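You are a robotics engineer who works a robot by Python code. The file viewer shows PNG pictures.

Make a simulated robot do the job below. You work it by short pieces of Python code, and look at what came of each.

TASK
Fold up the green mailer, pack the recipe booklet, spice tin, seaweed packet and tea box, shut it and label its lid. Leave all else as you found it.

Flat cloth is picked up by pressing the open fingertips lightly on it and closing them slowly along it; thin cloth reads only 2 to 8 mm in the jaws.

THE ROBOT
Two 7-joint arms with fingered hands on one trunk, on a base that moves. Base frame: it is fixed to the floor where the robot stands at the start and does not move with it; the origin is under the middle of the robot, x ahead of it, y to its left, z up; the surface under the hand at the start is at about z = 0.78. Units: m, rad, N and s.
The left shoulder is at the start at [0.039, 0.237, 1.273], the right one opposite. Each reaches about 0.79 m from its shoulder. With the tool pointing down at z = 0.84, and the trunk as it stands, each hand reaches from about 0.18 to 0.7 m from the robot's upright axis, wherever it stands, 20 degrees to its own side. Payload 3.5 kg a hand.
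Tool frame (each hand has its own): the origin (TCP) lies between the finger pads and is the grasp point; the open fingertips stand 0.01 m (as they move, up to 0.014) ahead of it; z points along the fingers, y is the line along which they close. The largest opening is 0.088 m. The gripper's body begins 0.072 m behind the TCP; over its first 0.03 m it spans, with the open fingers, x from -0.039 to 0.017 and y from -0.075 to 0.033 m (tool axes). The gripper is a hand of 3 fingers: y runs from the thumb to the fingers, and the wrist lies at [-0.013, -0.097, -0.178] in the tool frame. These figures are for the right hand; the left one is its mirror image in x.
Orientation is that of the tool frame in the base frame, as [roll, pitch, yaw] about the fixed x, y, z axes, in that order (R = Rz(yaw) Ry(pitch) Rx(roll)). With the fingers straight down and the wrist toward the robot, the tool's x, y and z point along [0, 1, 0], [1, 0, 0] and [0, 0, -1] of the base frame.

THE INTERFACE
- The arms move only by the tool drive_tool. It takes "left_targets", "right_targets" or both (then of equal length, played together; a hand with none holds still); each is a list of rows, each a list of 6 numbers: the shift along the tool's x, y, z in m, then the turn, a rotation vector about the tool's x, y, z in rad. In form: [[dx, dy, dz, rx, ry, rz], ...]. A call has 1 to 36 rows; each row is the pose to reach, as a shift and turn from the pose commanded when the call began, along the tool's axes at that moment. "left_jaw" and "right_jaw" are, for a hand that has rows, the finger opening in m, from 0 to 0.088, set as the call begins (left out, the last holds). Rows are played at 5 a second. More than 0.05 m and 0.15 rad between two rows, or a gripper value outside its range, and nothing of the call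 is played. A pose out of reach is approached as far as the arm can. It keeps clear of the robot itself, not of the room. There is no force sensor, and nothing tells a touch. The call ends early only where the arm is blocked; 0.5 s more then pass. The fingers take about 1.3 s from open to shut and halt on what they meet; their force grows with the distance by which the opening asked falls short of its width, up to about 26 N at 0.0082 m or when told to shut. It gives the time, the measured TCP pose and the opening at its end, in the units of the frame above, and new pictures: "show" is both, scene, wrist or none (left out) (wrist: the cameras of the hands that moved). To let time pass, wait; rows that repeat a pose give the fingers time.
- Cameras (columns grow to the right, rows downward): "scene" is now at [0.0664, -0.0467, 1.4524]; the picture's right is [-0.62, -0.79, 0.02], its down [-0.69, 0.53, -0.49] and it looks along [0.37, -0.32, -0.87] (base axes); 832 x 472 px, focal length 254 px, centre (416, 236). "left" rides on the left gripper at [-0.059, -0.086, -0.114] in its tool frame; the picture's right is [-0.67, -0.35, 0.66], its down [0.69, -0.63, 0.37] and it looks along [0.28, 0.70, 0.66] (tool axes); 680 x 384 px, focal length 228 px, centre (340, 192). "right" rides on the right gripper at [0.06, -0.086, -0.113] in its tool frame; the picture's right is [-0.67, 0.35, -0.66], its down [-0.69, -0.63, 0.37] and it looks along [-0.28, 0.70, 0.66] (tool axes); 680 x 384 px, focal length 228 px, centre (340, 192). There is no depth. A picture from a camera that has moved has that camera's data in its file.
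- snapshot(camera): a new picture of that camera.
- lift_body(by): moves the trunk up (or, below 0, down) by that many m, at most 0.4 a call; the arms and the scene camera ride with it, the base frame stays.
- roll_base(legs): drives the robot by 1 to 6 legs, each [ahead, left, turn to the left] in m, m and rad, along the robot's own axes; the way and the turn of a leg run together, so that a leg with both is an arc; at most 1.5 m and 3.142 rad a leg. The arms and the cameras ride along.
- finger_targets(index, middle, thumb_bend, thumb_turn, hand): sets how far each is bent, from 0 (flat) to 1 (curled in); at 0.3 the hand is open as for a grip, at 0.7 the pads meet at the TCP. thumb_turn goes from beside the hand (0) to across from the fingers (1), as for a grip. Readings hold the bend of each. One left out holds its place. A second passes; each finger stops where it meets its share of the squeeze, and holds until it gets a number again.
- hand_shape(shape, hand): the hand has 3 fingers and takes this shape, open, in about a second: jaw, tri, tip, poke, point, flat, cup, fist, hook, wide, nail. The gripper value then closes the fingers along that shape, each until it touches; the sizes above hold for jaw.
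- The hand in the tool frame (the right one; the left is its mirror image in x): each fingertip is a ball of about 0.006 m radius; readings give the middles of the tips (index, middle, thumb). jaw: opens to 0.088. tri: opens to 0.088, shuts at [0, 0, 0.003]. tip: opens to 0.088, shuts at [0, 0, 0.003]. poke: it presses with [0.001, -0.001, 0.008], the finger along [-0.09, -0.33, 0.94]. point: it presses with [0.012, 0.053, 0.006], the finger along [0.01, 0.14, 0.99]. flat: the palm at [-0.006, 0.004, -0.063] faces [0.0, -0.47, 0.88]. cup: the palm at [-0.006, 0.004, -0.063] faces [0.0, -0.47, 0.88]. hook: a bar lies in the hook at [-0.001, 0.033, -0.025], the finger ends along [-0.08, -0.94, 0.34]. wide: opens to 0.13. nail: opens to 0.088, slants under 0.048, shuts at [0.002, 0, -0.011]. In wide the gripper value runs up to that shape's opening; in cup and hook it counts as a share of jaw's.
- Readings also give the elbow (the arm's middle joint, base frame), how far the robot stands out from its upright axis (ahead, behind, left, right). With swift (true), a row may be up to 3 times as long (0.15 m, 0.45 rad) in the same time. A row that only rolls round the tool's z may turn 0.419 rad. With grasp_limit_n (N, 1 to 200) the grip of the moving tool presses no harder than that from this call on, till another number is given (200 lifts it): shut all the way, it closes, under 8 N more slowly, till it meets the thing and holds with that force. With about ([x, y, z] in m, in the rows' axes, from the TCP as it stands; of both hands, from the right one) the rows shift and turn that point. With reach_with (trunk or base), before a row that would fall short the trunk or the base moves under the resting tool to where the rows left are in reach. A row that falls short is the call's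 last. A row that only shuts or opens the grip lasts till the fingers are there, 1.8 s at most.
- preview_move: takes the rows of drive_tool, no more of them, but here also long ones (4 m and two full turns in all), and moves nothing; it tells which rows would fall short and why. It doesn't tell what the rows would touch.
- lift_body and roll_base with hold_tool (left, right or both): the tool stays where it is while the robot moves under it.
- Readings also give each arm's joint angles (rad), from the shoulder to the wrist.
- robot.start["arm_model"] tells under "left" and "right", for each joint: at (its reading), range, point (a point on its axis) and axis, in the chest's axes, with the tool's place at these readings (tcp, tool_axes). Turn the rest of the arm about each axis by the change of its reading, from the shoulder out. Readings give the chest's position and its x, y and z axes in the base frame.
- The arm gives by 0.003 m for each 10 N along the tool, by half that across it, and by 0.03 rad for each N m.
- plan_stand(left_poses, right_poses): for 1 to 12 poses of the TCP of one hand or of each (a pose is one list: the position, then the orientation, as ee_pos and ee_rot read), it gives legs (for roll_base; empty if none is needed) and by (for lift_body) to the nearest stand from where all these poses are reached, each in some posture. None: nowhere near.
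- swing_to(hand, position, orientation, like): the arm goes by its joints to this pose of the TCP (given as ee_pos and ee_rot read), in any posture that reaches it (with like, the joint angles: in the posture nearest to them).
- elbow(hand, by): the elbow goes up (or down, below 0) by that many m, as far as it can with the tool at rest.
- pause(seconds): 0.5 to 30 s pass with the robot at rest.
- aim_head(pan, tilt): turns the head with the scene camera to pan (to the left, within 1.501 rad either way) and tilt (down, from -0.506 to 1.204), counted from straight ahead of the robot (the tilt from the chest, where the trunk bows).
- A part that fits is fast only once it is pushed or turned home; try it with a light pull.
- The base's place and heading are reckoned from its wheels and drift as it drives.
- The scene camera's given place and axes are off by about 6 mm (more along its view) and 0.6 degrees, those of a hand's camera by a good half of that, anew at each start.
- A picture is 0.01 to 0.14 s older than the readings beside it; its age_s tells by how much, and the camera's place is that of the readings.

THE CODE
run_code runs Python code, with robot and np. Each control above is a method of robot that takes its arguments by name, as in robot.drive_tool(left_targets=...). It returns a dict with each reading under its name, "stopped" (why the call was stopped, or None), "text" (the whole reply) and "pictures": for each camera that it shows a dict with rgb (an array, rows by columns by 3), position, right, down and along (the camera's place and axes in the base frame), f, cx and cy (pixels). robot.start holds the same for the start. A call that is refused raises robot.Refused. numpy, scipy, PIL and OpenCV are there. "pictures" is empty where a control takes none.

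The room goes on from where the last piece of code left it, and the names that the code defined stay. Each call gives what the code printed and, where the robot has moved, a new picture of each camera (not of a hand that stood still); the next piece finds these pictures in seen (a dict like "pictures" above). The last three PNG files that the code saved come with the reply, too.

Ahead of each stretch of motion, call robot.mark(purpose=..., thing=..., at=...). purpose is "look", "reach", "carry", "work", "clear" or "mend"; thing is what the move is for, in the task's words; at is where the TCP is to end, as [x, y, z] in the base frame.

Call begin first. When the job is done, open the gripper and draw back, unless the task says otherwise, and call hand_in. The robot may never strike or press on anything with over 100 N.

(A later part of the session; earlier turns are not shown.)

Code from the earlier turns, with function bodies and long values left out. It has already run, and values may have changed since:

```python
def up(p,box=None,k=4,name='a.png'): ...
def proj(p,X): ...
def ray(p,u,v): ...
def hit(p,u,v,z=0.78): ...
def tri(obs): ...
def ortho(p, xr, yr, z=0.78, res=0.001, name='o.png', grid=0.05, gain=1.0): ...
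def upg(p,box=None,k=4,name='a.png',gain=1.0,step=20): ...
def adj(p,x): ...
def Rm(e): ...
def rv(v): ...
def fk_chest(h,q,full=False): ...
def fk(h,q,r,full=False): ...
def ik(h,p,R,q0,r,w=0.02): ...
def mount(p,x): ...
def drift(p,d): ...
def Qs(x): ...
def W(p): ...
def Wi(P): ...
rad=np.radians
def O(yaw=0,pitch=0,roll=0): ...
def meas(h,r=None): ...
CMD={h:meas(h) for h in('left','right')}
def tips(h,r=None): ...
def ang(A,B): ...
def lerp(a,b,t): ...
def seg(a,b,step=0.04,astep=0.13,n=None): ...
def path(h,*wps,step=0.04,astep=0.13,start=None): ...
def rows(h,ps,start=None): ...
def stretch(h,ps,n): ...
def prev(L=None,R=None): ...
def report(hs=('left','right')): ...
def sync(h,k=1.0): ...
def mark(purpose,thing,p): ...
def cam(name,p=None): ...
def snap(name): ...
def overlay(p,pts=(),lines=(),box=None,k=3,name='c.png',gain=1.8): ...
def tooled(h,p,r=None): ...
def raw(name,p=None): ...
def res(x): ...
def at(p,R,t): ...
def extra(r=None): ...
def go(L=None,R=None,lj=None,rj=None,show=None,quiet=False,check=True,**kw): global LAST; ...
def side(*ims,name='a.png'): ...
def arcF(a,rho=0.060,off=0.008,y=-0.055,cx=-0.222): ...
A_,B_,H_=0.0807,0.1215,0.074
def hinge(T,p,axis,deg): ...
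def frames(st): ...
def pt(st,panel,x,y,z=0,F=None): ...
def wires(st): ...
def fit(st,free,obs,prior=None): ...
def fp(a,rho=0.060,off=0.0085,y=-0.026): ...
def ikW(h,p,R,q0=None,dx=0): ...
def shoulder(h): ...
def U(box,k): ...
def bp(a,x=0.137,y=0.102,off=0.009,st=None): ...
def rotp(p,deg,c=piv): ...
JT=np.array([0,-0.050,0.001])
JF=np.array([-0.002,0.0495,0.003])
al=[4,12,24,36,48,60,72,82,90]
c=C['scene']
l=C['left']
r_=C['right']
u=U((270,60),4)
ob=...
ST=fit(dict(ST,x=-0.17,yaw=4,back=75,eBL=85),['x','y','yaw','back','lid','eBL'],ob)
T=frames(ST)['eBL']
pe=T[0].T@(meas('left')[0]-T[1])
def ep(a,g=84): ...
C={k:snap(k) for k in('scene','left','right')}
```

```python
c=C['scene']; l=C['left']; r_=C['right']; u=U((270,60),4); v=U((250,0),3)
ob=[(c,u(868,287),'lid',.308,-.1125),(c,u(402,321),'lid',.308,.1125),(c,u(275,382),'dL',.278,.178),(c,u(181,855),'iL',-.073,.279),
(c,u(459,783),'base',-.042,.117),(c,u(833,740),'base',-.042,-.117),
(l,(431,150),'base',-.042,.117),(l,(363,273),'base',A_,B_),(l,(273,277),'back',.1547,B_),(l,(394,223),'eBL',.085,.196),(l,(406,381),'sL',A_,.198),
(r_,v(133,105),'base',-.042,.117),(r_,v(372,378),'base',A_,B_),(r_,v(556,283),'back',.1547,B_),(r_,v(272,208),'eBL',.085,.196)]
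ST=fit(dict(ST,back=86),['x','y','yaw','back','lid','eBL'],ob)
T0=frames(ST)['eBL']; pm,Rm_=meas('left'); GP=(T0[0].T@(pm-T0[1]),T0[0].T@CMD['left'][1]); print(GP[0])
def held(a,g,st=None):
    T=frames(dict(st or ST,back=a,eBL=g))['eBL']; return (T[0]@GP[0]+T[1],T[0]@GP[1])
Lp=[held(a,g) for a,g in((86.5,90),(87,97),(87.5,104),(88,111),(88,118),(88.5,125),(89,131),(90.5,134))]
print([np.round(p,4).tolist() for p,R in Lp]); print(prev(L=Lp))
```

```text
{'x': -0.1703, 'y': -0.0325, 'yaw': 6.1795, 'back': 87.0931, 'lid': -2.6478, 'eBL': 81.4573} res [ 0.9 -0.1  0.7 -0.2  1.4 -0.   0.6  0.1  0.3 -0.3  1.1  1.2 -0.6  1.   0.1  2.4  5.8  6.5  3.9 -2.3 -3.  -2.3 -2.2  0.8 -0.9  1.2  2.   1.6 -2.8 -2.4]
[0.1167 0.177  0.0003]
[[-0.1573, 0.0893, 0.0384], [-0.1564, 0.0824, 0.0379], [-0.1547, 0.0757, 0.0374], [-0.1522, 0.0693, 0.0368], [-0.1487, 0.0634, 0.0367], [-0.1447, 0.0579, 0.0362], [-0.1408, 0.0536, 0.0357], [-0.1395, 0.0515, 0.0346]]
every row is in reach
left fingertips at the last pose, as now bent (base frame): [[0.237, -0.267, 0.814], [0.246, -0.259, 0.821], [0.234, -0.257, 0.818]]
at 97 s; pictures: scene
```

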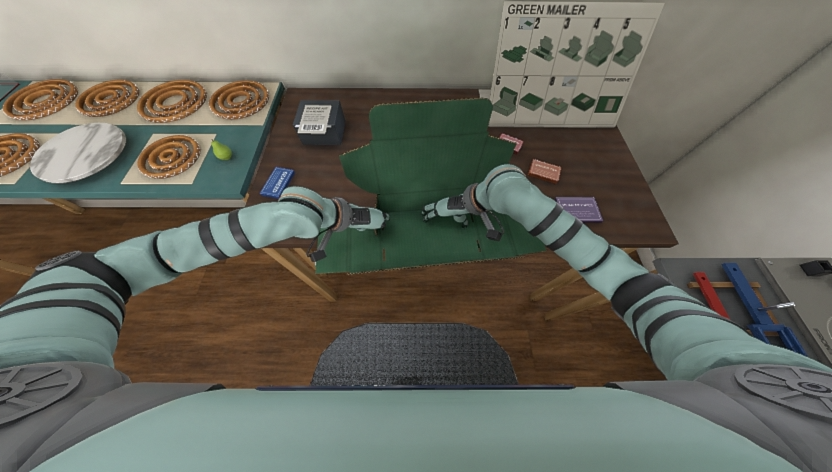

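```python
Lp=[(p-[0,0,0.0025],R) for p,R in Lp]
pf,Rf=held(91.5,133); Lp[-1]=(pf-[0,0,0.003],Rf); Lp.append((pf-[0,0,0.006],Rf))
mark("work","green mailer",Lp[-1][0])
go(L=Lp,show='both'); report(['right'])
C={k:snap(k) for k in('scene','left','right')}
s_=dict(ST,back=91.5,eBL=133)
overlay(C['scene'],tips('left'),wires(s_),(270,60,570,290),4,'a.png',1.6)
overlay(C['right'],tips('left'),wires(s_),(250,0,680,260),3,'b.png',2)
overlay(C['left'],[],wires(s_),(200,0,680,384),2.5,'c.png',2)
```

```text
NOTE ["left joints allow a turn about the tool's z of: [3.142, -0.873]"]
t 99.5
left tcp [-0.1414  0.0524  0.0336] err mm [-0.5  0.3  5.7] rot [-0.  -0.5 -0.3] open 0.0001 jaw [0.71, 0.71, 0.68, 1.0]
   tipsW [[-0.1433, 0.0501, 0.0294], [-0.1338, 0.0604, 0.036], [-0.1457, 0.0593, 0.0328]] tool [[-0.0046, -0.0006, 0.0023], [0.0107, 0.0019, 0.0032], [0.0028, -0.0075, 0.0014]] q [0.478, 0.312, -0.869, 2.005, 0.283, -1.724, 0.836]
right tcp [-0.1357 -0.0698  0.0066] err mm [-1.7  0.9  7.6] rot [-0.1 -0.6  0.1] open 0.0769 jaw [0.32, 0.3, 0.38, 0.97]
   tipsW [[-0.1294, -0.0207, 0.0048], [-0.1154, -0.0233, 0.0059], [-0.146, -0.1187, 0.0056]] tool [[0.0043, 0.0493, 0.0021], [-0.01, 0.0497, 0.0029], [0.0001, -0.05, 0.0001]] q [0.578, 0.597, -0.66, 1.801, 1.353, -1.302, -0.22]
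at 100 s; pictures: scene, left, a.png, b.png, c.png
```

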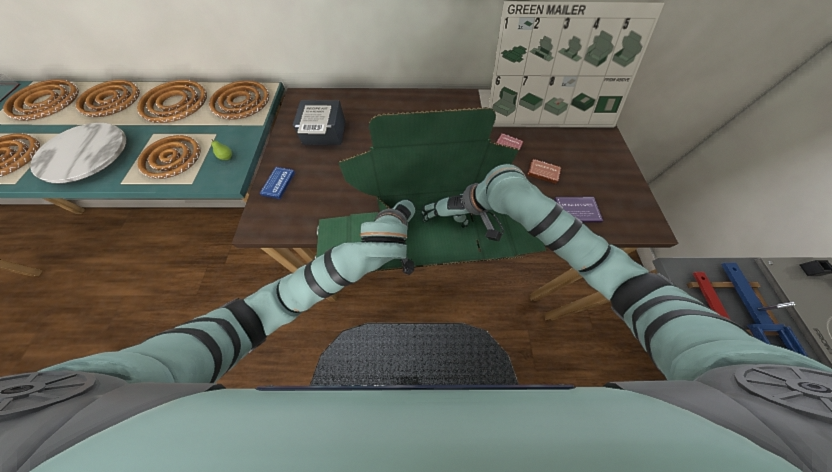

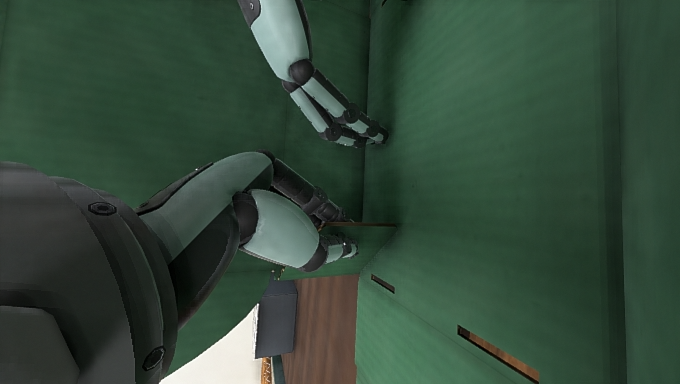

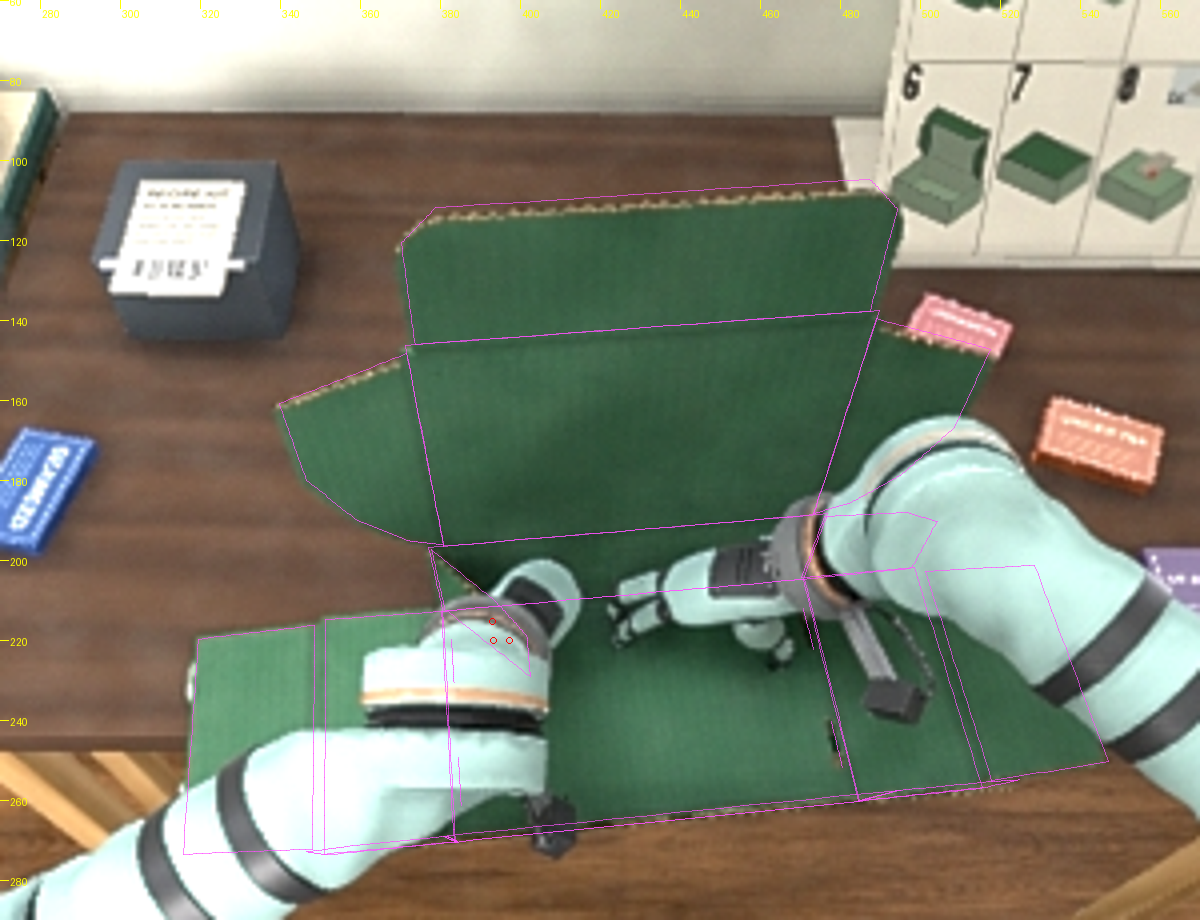

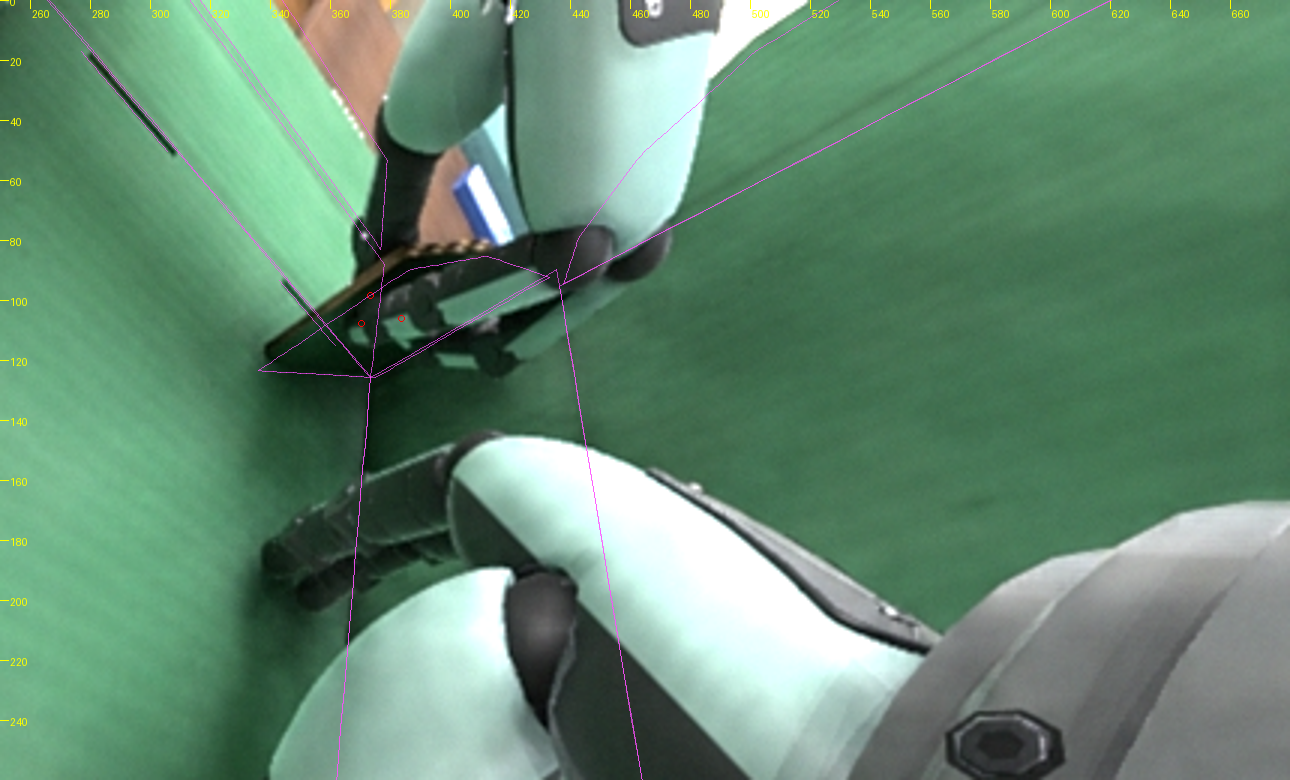

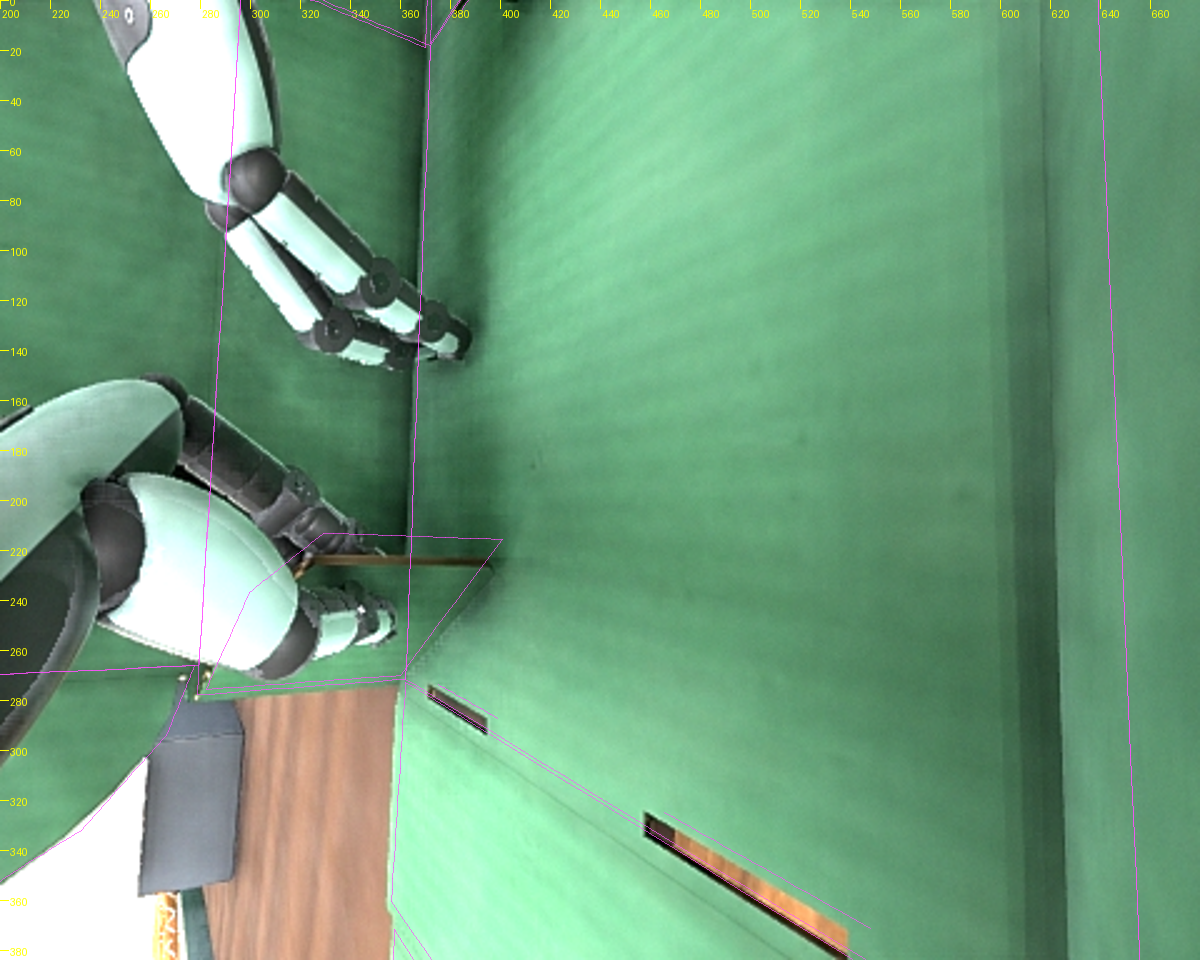

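```python
ST.update(back=90,eBL=129,lid=0)
def B(x,y,z=0,st=None): return pt(st or ST,'base',x,y,z)
def Ob(yaw,pitch=0,roll=0): return O(yaw+ST['yaw'],pitch,roll)
def earB(g,rho=0.057,z=0.043,side=-1):
    off=0.013+0.003*min(1,max(0,g)/137); g=rad(g)
    return B(0.0795-rho*np.sin(g)+off*np.cos(g), side*(0.1195+rho*np.cos(g)+off*np.sin(g)), z)
Re=Ob(48,-4)
mark("work","green mailer",at(earB(137),Re,JF)[0])
p0=CMD['right'][0]
Rq=path('right',(p0+[-0.012,-0.005,0.035],None),at(B(0.03,-0.17,0.055),Ob(55,-2),JF),at(B(0.05,-0.228,0.048),Re,JF),at(B(0.095,-0.226,0.043),Re,JF),at(B(0.102,-0.19,0.043),Re,JF))
Rq+=[at(earB(g),Re,JF) for g in(0,22,44,66,88,108,125,137)]
go(R=Rq,show='both'); report(['left'])
C={k:snap(k) for k in('scene','left','right')}
overlay(C['right'],[],wires(dict(ST,eBR=137)),(150,0,600,384),2.5,'b.png',2)
overlay(C['left'],[],wires(dict(ST,eBR=137)),(200,0,680,384),2.5,'c.png',2)
```

```text
NOTE ["right joints allow a turn about the tool's z of: [1.92, -4.538]"]
t 104.0
right tcp [-0.1627 -0.1559  0.0479] err mm [-0.3  0.4 -0.5] rot [ 0.1 -0.2  0.1] open 0.0801 jaw [0.31, 0.3, 0.35, 0.97]
   tipsW [[-0.1375, -0.1135, 0.0425], [-0.1264, -0.1209, 0.0411], [-0.1922, -0.1964, 0.05]] tool [[0.0043, 0.0493, 0.0021], [-0.009, 0.0499, 0.0035], [0.0002, -0.0502, 0.0012]] q [0.482, 0.855, -0.548, 2.072, 1.374, -1.422, 0.349]
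left tcp [-0.1399  0.0533  0.0337] err mm [1.  1.2 5.8] rot [ 0.1 -0.5 -0. ] open 0.0001 jaw [0.71, 0.71, 0.68, 1.0]
   tipsW [[-0.1414, 0.0509, 0.0285], [-0.1334, 0.0597, 0.0367], [-0.1462, 0.0608, 0.0321]] tool [[-0.0049, -0.0004, 0.0033], [0.0092, 0.002, 0.0018], [0.002, -0.0095, 0.0017]] q [0.476, 0.311, -0.867, 2.009, 0.283, -1.73, 0.836]
at 104 s; pictures: scene, right, b.png, c.png
```

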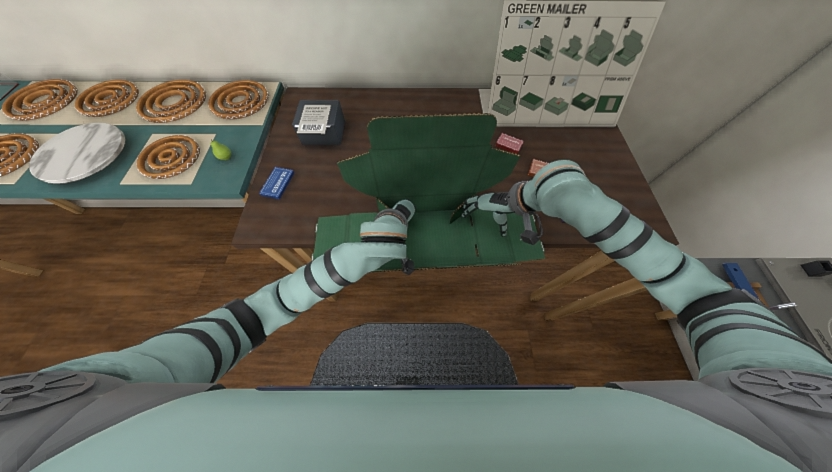

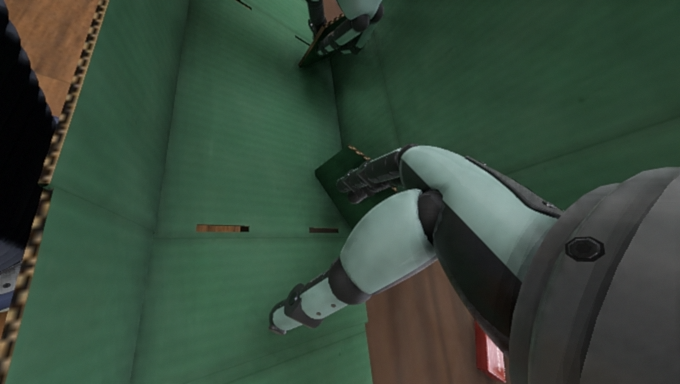

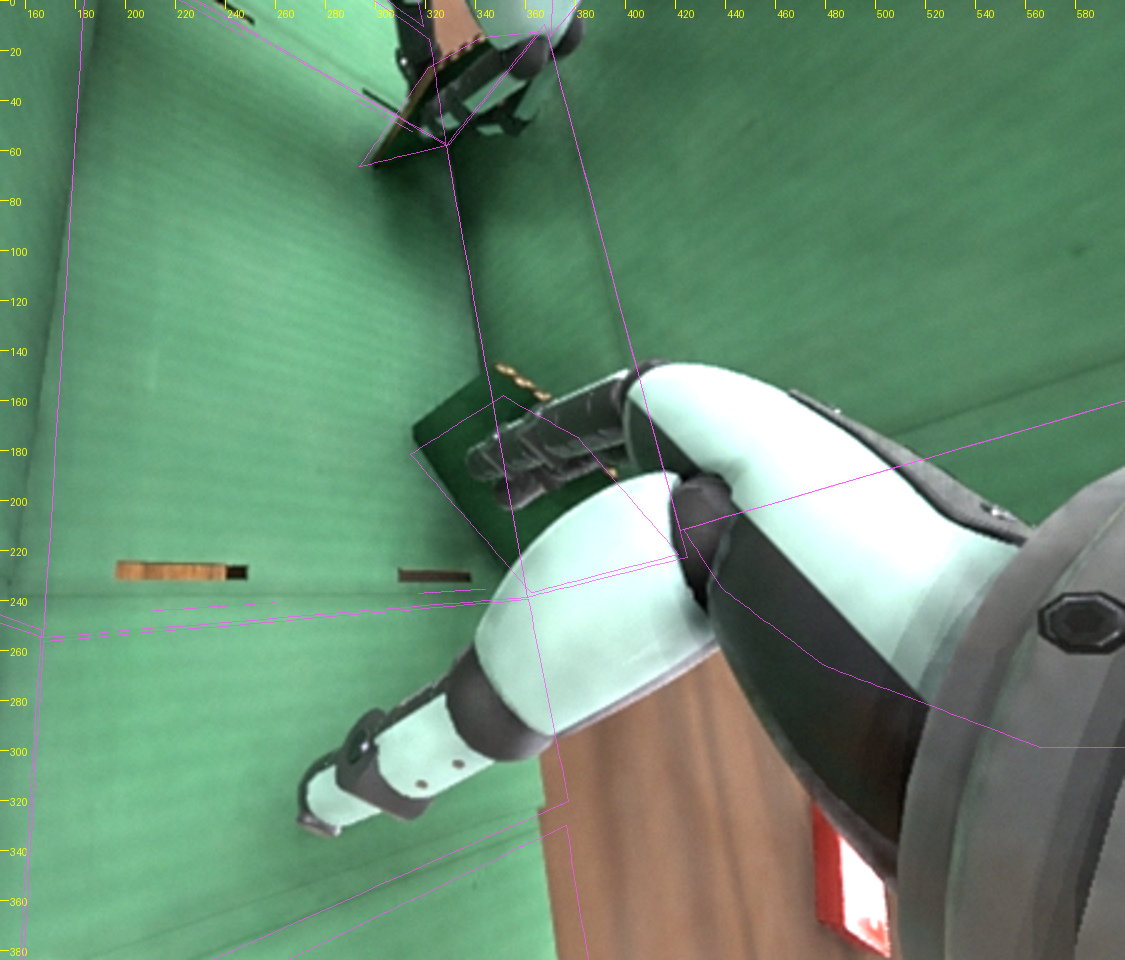

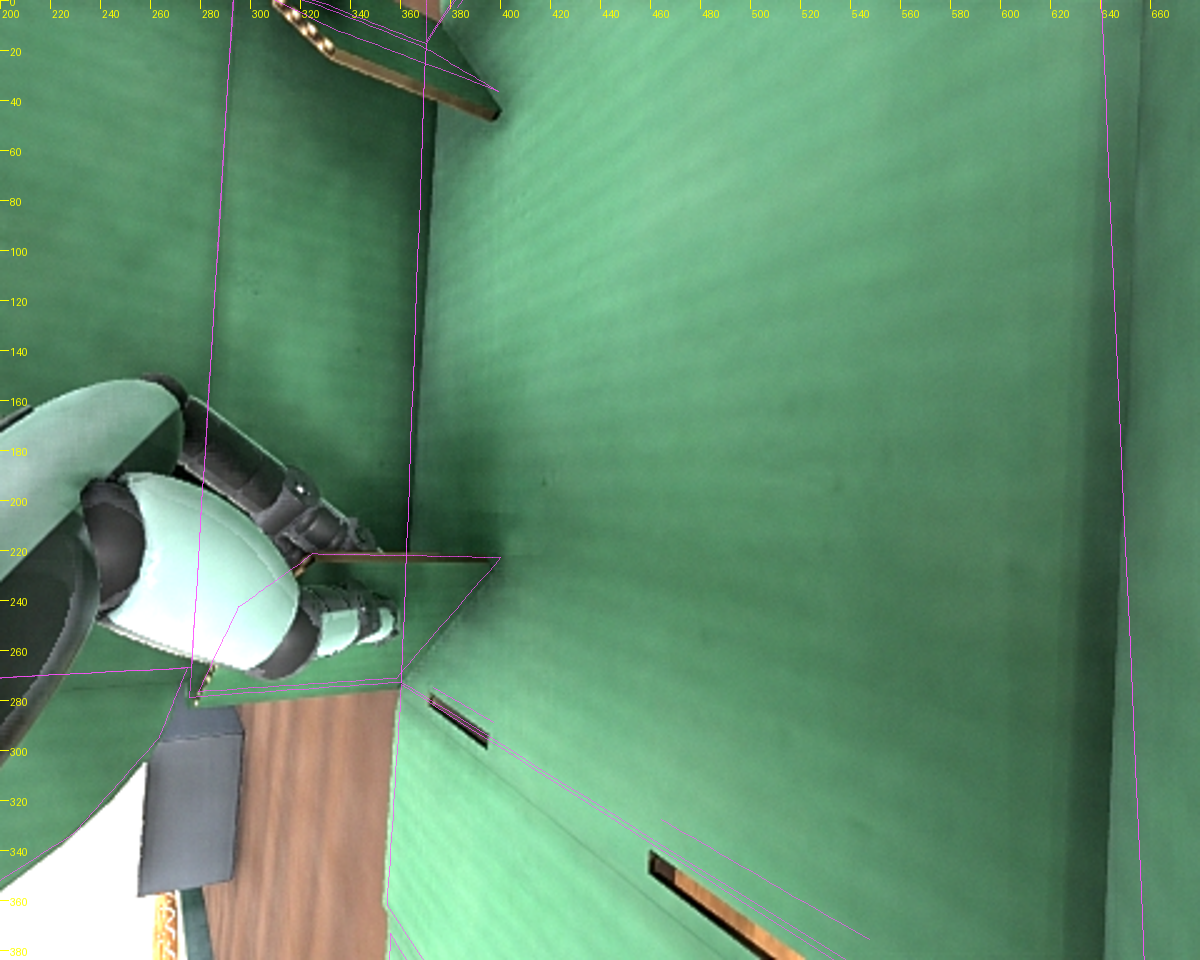

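```python
c=C['scene']; l=C['left']; r_=C['right']; v=U((150,0),2.5); w=U((200,0),2.5)
ob=[(r_,v(181,571),'base',-.042,-.117),(r_,v(435,575),'base',.042,-.117),(r_,v(380,98),'base',.042,.117),(r_,v(538,808),'sR',A_,-.198),(r_,v(412,435),'eBR',.085,-.196),(r_,v(497,366),'eBR',.136,-.196),
(l,w(458,510+200),'base',.042,.117),(l,w(497,117),'eBR',.085,-.196),(l,w(332,53),'eBR',.136,-.196),(c,(477,250),'base',-.042,-.117),(c,(313,270),'iL',-.073,.279),(c,(545,258.5),'iR',-.073,-.279)]
ST=fit(dict(ST,yaw=3,eBR=145),['x','y','yaw','eBR'],ob)
overlay(c,[],wires(ST),(290,100,570,290),4.5,'a.png',1.6)
```

```text
{'x': -0.1751, 'y': -0.0264, 'yaw': 3.3879, 'eBR': 142.123} res [-0.6  2.3 -1.7  1.9  2.9  5.4  1.6 -1.8 -2.2 -2.2 -1.3  1.  -0.1  2.7 -0.4 -0.6 -0.4  1.2 -0.4  0.3 -1.6  0.7  0.6 -0.6]
at 104 s; pictures: a.png
```

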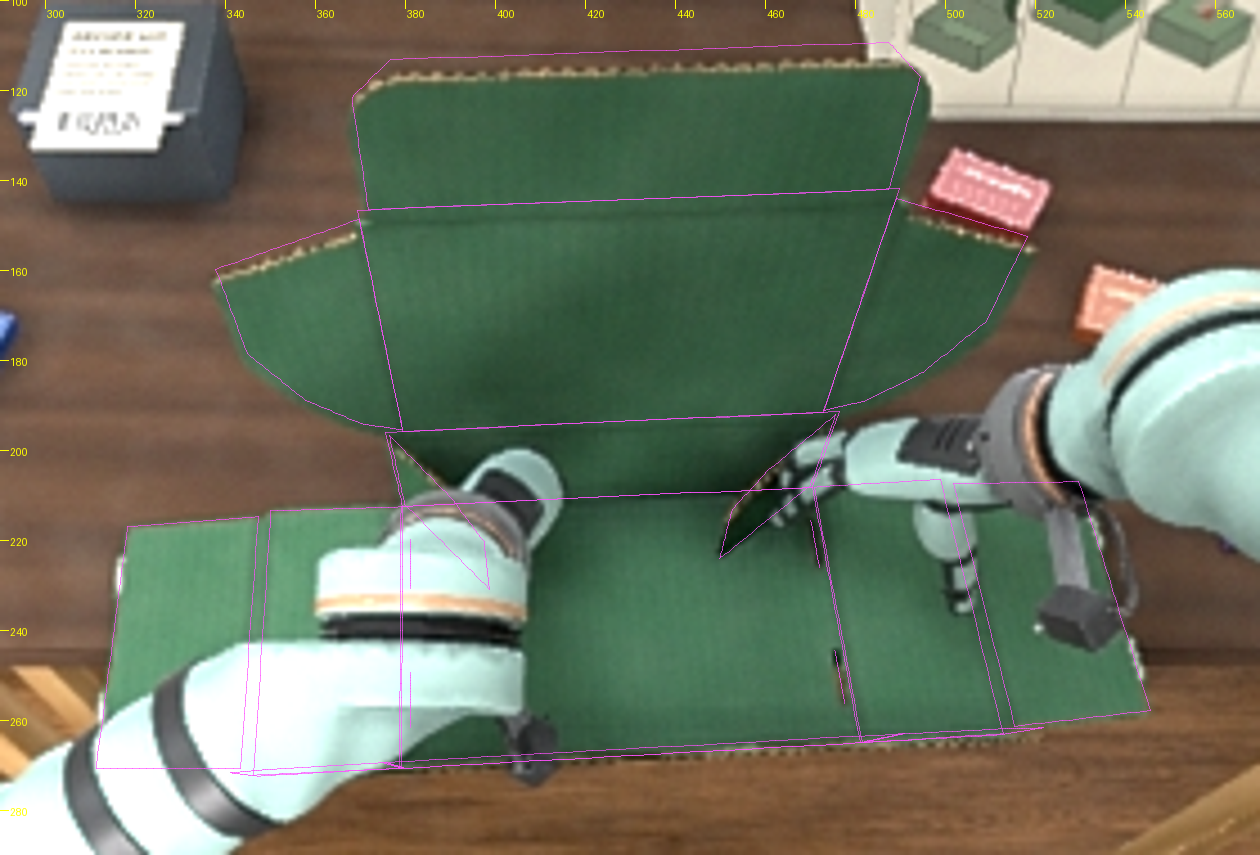

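```python
Re=Ob(46,-4)
mark("work","green mailer",at(earB(163),Re,JF)[0])
go(R=[at(earB(g),Re,JF) for g in(150,158,163)],show='both'); report(['left'])
C={k:snap(k) for k in('left','right')}
overlay(C['right'],[],wires(dict(ST,eBR=163)),(150,0,600,384),2.5,'a.png',2)
mark("clear","green mailer",at(B(0.015,-0.17,0.05),Re,JF)[0])
go(R=[at(earB(g),Re,JF) for g in(135,105,80)]+[at(B(0.012,-0.175,0.05),Re,JF)],show='both')
C2={k:snap(k) for k in('scene','left','right')}
overlay(C2['right'],[],wires(dict(ST,eBR=85)),(150,0,600,384),2.5,'b.png',2)
overlay(C2['scene'],[],wires(dict(ST,eBR=85)),(290,100,570,290),4.5,'c.png',1.6)
```

```text
NOTE ["right joints allow a turn about the tool's z of: [1.745, -4.538]"]
t 105.3
right tcp [-0.1573 -0.1305  0.0485] err mm [-0.2 -1.3  0.1] rot [ 0.1 -0.1 -0.1] open 0.08 jaw [0.31, 0.3, 0.35, 0.97]
   tipsW [[-0.1286, -0.0905, 0.0431], [-0.1181, -0.0988, 0.0416], [-0.1901, -0.1684, 0.0507]] tool [[0.0043, 0.0493, 0.0021], [-0.009, 0.0499, 0.0035], [0.0002, -0.0502, 0.0012]] q [0.525, 0.784, -0.599, 2.073, 1.276, -1.477, 0.522]
left tcp [-0.14    0.0533  0.0337] err mm [0.9 1.2 5.8] rot [-0.  -0.3 -0.3] open 0.0001 jaw [0.71, 0.71, 0.68, 1.0]
   tipsW [[-0.1419, 0.0501, 0.0286], [-0.1335, 0.0597, 0.0366], [-0.1448, 0.0596, 0.0318]] tool [[-0.0057, -0.0002, 0.0028], [0.0092, 0.002, 0.0018], [0.0016, -0.0077, 0.0021]] q [0.476, 0.312, -0.867, 2.009, 0.283, -1.73, 0.834]
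NOTE ["right joints allow a turn about the tool's z of: [2.094, -4.538]"]
t 106.8
right tcp [-0.1865 -0.2377  0.0547] err mm [-0.2 -1.3 -0.7] rot [ 0.2 -0.2 -0.1] open 0.0805 jaw [0.31, 0.3, 0.35, 0.97]
   tipsW [[-0.1578, -0.1977, 0.0494], [-0.1465, -0.2053, 0.0485], [-0.2194, -0.2756, 0.0568]] tool [[0.0043, 0.0493, 0.0021], [-0.0092, 0.051, 0.0029], [0.0002, -0.0502, 0.0012]] q [0.267, 1.063, -0.367, 2.145, 1.463, -1.293, 0.241]
at 107 s; pictures: scene, right, a.png, b.png, c.png
```

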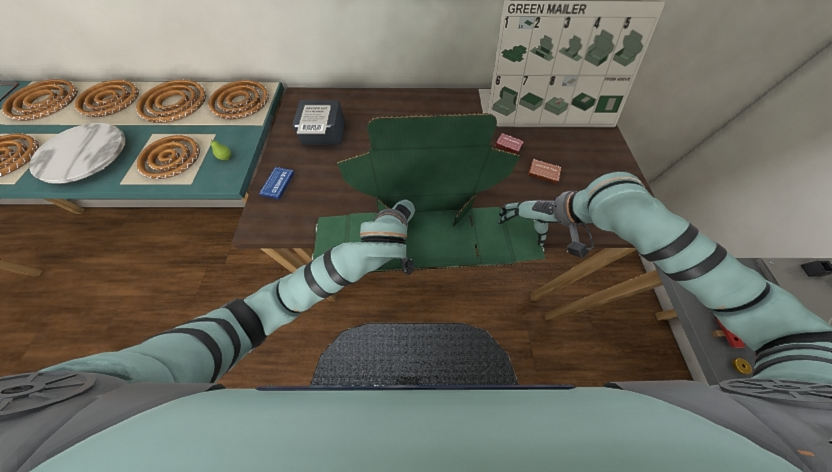

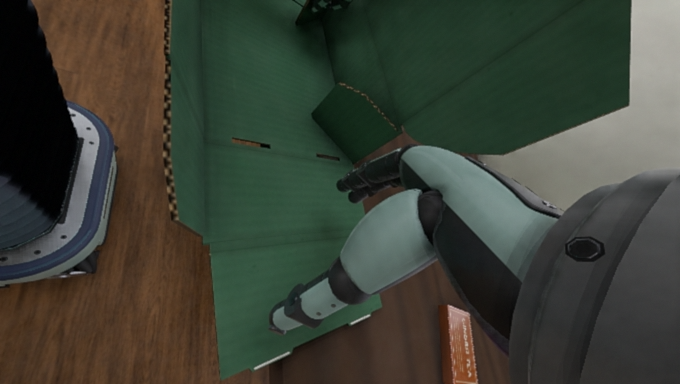

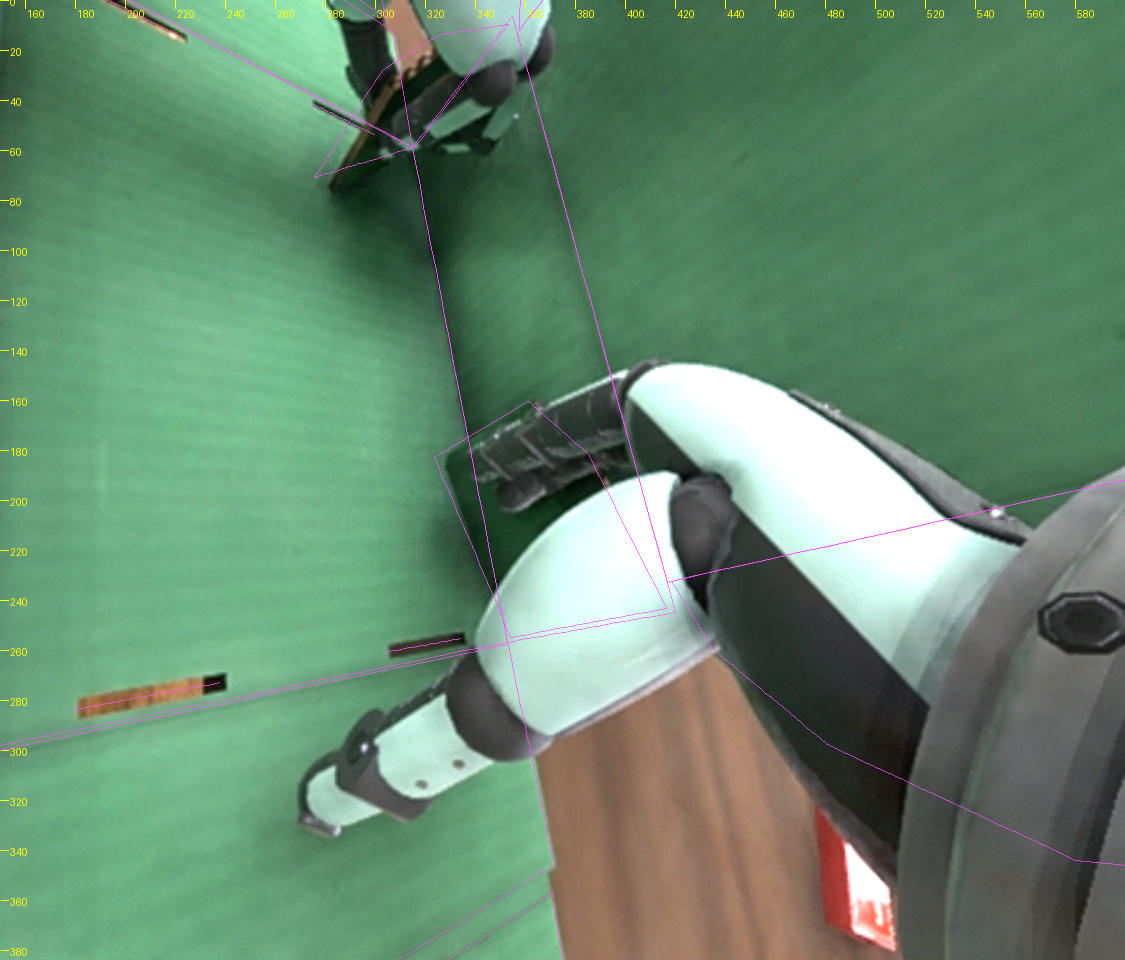

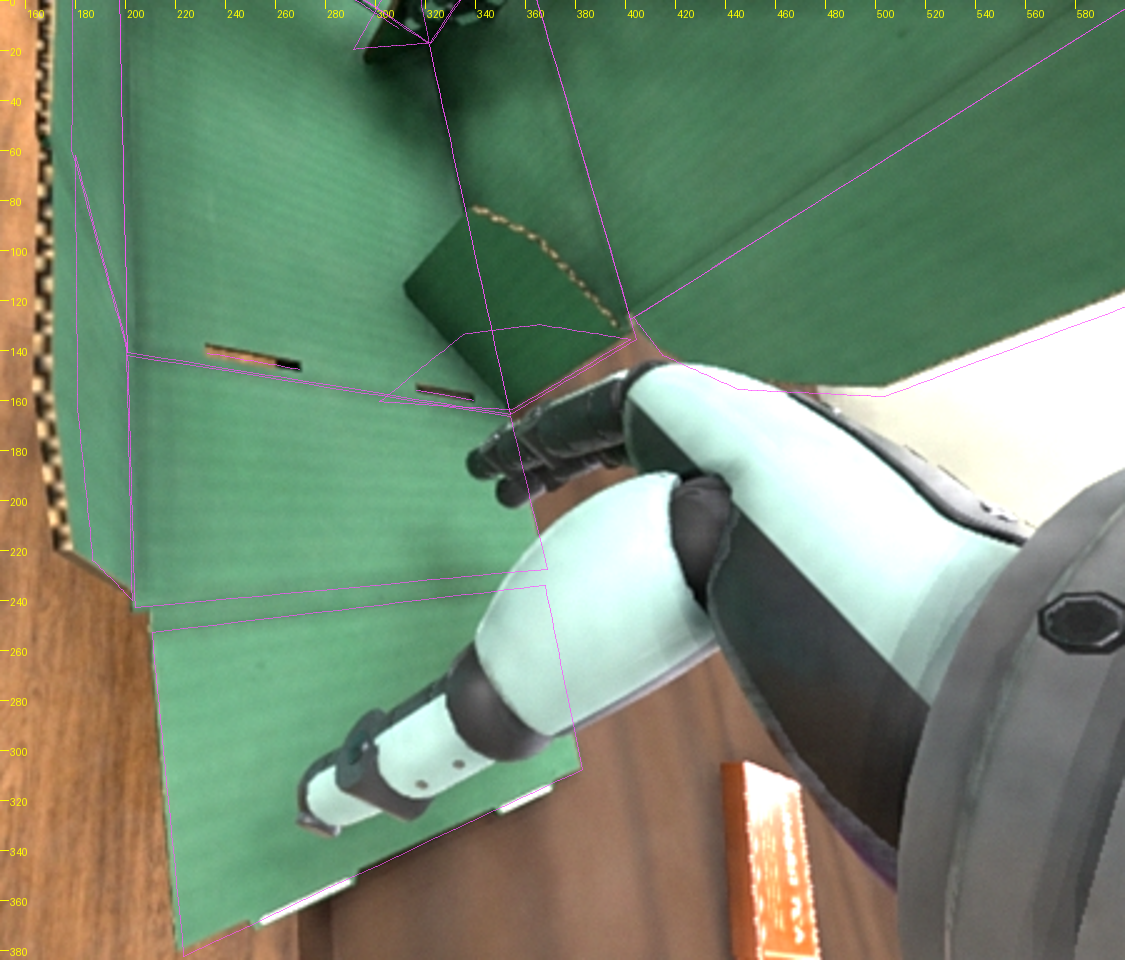

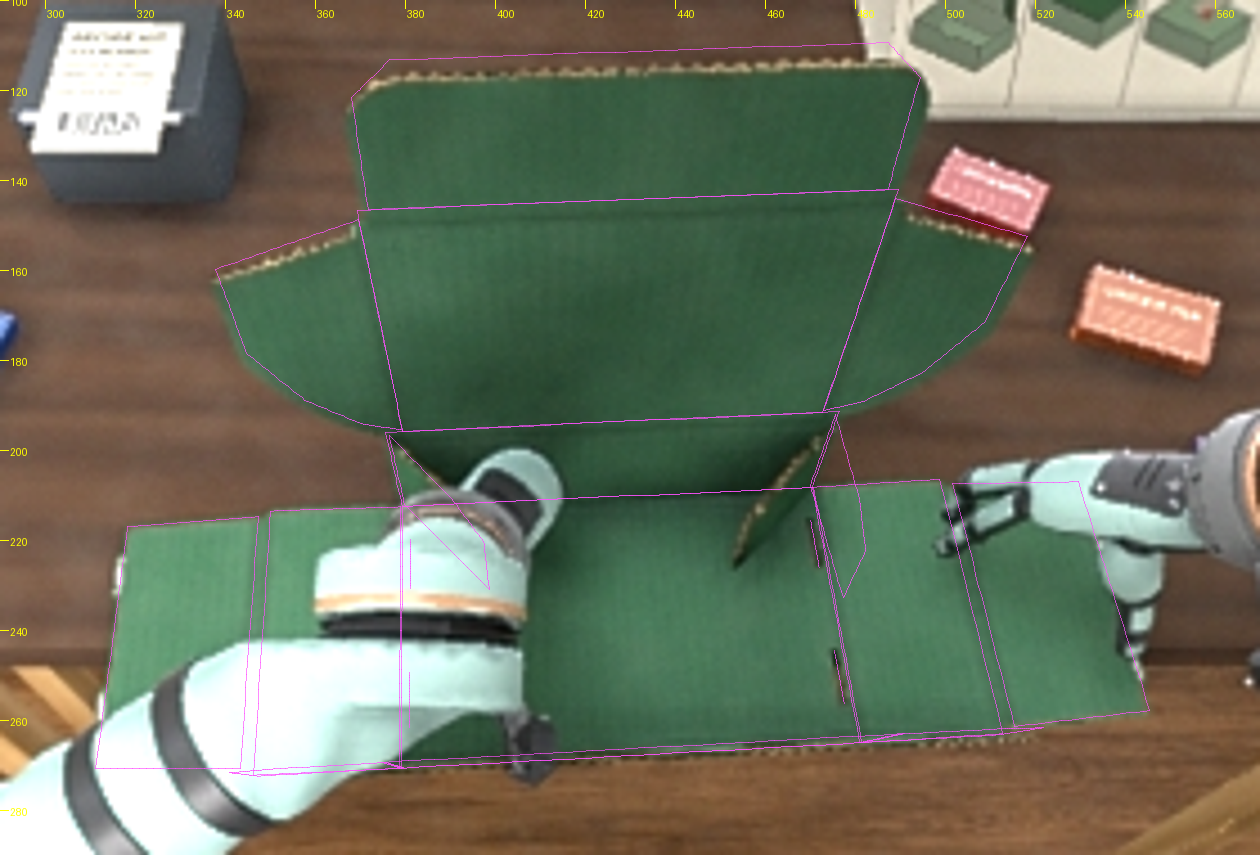

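```python
c=C2['scene']; r_=C2['right']; v=U((150,0),2.5); u=U((290,100),4.5)
ST=fit(dict(ST,eBR=133,front=68,back=91),['eBR','front','back'],[(r_,v(403,288),'eBR',.085,-.196),(r_,v(472,209),'eBR',.136,-.196),(r_,v(68,549),'eFR',-.136,-.196),(c,u(737,569),'eBR',.085,-.196),(c,u(215,283),'dL',.278,.178),(c,u(1032,249),'dR',.278,-.178)])
s_=fit(dict(ST,eBR=165),['eBR'],[(C['right'],v(444,467),'eBR',.085,-.196),(C['right'],v(536,403),'eBR',.136,-.196)])
print(pt(ST,'eBR',.083,-.196))
upg(C2['left'],(280,0,480,120),6,'a.png',2.5)
```

```text
{'eBR': 134.2664, 'front': 69.3147, 'back': 92.0345} res [-0.3 -0.6 -0.4  0.5  0.6  5.4 -0.9  0.2 -0.1 -0.2 -0.3 -0.1]
{'eBR': 166.7137} res [ 0.4 -5.2 -1.7 -1.3]
[-0.145  -0.0917 -0.0006]
at 107 s; pictures: a.png
```

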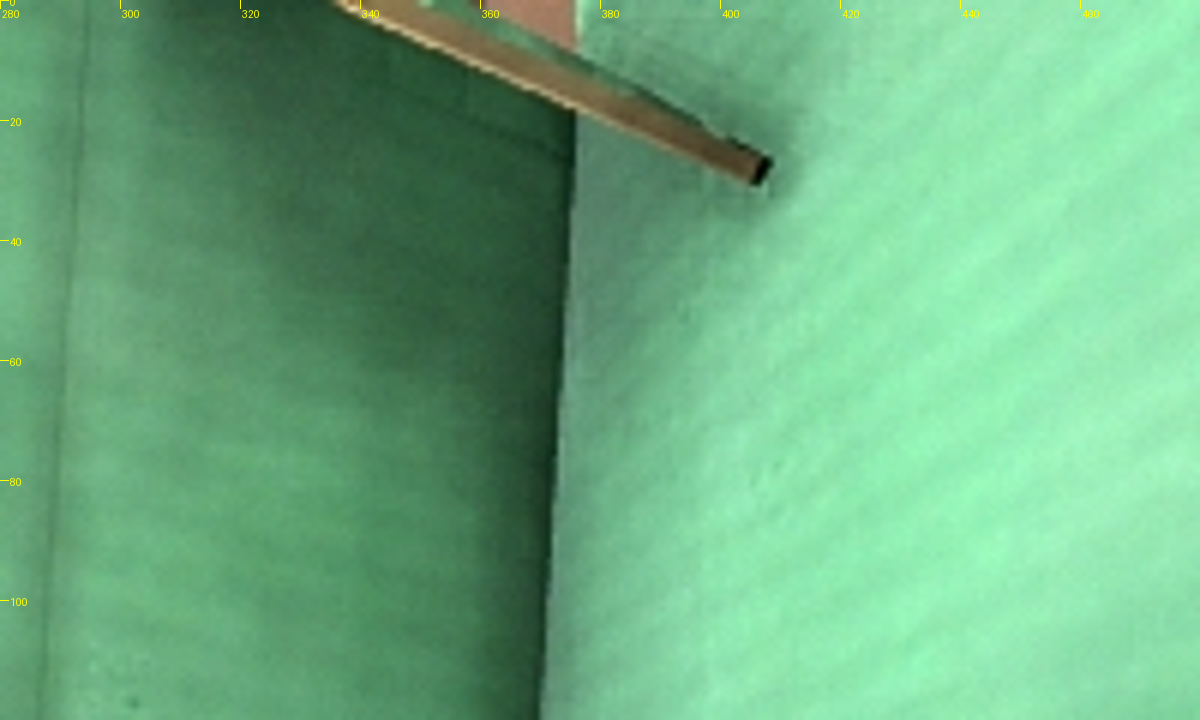

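```python
ST['back']=92
def earF(g,side='R',dx=0.125,rho=0.178):
    sg=1 if side=='L' else -1
    return pt(dict(ST,**{'eF'+side:g,'front':ST['front']-7*max(0,g-90)/65}),'eF'+side,-dx,sg*rho,-0.0095)
Rf=Ob(30,25)
mark("work","green mailer",at(earF(155),Rf,JT)[0])
Rq=path('right',at(B(-0.10,-0.235,0.055),Ob(36,16),JT),at(earF(0)+[-0.018,-0.02,0],Rf,JT),at(earF(0)+[-0.012,0,0],Rf,JT))
Rq+=[at(earF(g),Rf,JT) for g in(10,32,54,76,98,120,140,155)]
lc=meas('left'); lc=lc[0]+lc[1]@[-0.059,-0.086,-0.114]
for p,R in Rq[-4:]: print(np.round(p+R@JT,3),np.round(p+R@JF,3),np.round(p+R@[0.06,-0.086,-0.113]-lc,3))
go(R=Rq,show='both'); report(['left'])
C={k:snap(k) for k in('scene','left','right')}
overlay(C['right'],[],wires(dict(ST,eFR=155,front=62)),(100,0,550,384),2.5,'a.png',2)
mark("clear","green mailer",at(B(-0.06,-0.2,0.075),Rf,JT)[0])
go(R=[at(earF(g),Rf,JT) for g in(125,95,70)]+[at(B(-0.06,-0.2,0.075),Ob(35,25),JT)],show='both')
C2={k:snap(k) for k in('scene','left','right')}
overlay(C2['right'],[],wires(dict(ST,eFR=85)),(100,0,550,384),2.5,'b.png',2)
overlay(C2['scene'],[],wires(dict(ST,eFR=85)),(290,100,570,290),4.5,'c.png',1.6)
```

```text
[-0.21  -0.15   0.062] [-0.133 -0.102  0.102] [-0.034 -0.165  0.053]
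[-0.218 -0.128  0.062] [-0.14  -0.08   0.102] [-0.041 -0.143  0.053]
[-0.23  -0.111  0.058] [-0.153 -0.063  0.099] [-0.054 -0.126  0.05 ]
[-0.243 -0.102  0.054] [-0.166 -0.054  0.094] [-0.066 -0.117  0.045]
NOTE ["right joints allow a turn about the tool's z of: [0.524, -6.109]"]
t 110.3
right tcp [-0.2058 -0.0779  0.0781] err mm [-0.6 -0.6  2.4] rot [ 0.  -0.1  0.2] open 0.0777 jaw [0.31, 0.3, 0.38, 0.98]
   tipsW [[-0.1702, -0.0491, 0.0971], [-0.1612, -0.0593, 0.0971], [-0.2424, -0.1007, 0.0566]] tool [[0.0043, 0.0493, 0.0021], [-0.0092, 0.051, 0.0029], [0.0012, -0.0482, 0.0011]] q [-0.068, 0.311, -0.415, 2.384, 0.56, -1.154, 0.298]
left tcp [-0.1397  0.0531  0.0336] err mm [1.2 1.  5.7] rot [-0.1 -0.4 -0.2] open 0.0001 jaw [0.71, 0.72, 0.68, 1.0]
   tipsW [[-0.1415, 0.0499, 0.0285], [-0.1332, 0.0595, 0.0365], [-0.1445, 0.0594, 0.0316]] tool [[-0.0057, -0.0002, 0.0028], [0.0092, 0.002, 0.0018], [0.0016, -0.0077, 0.0021]] q [0.478, 0.311, -0.867, 2.005, 0.284, -1.726, 0.834]
Traceback (most recent call last):
  File "code66", line 16, in <module>
    go(R=[at(earF(g),Rf,JT) for g in(125,95,70)]+[at(B(-0.06,-0.2,0.075),Ob(35,25),JT)],show='both')
    ~~^^^^^^^^^^^^^^^^^^^^^^^^^^^^^^^^^^^^^^^^^^^^^^^^^^^^^^^^^^^^^^^^^^^^^^^^^^^^^^^^^^^^^^^^^^^^^^
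  File "code23", line 22, in go
    LAST=robot.drive_tool(**k)
Refused: row 4 steps farther than a row can; nothing moved
at 111 s; pictures: scene, right, a.png
```

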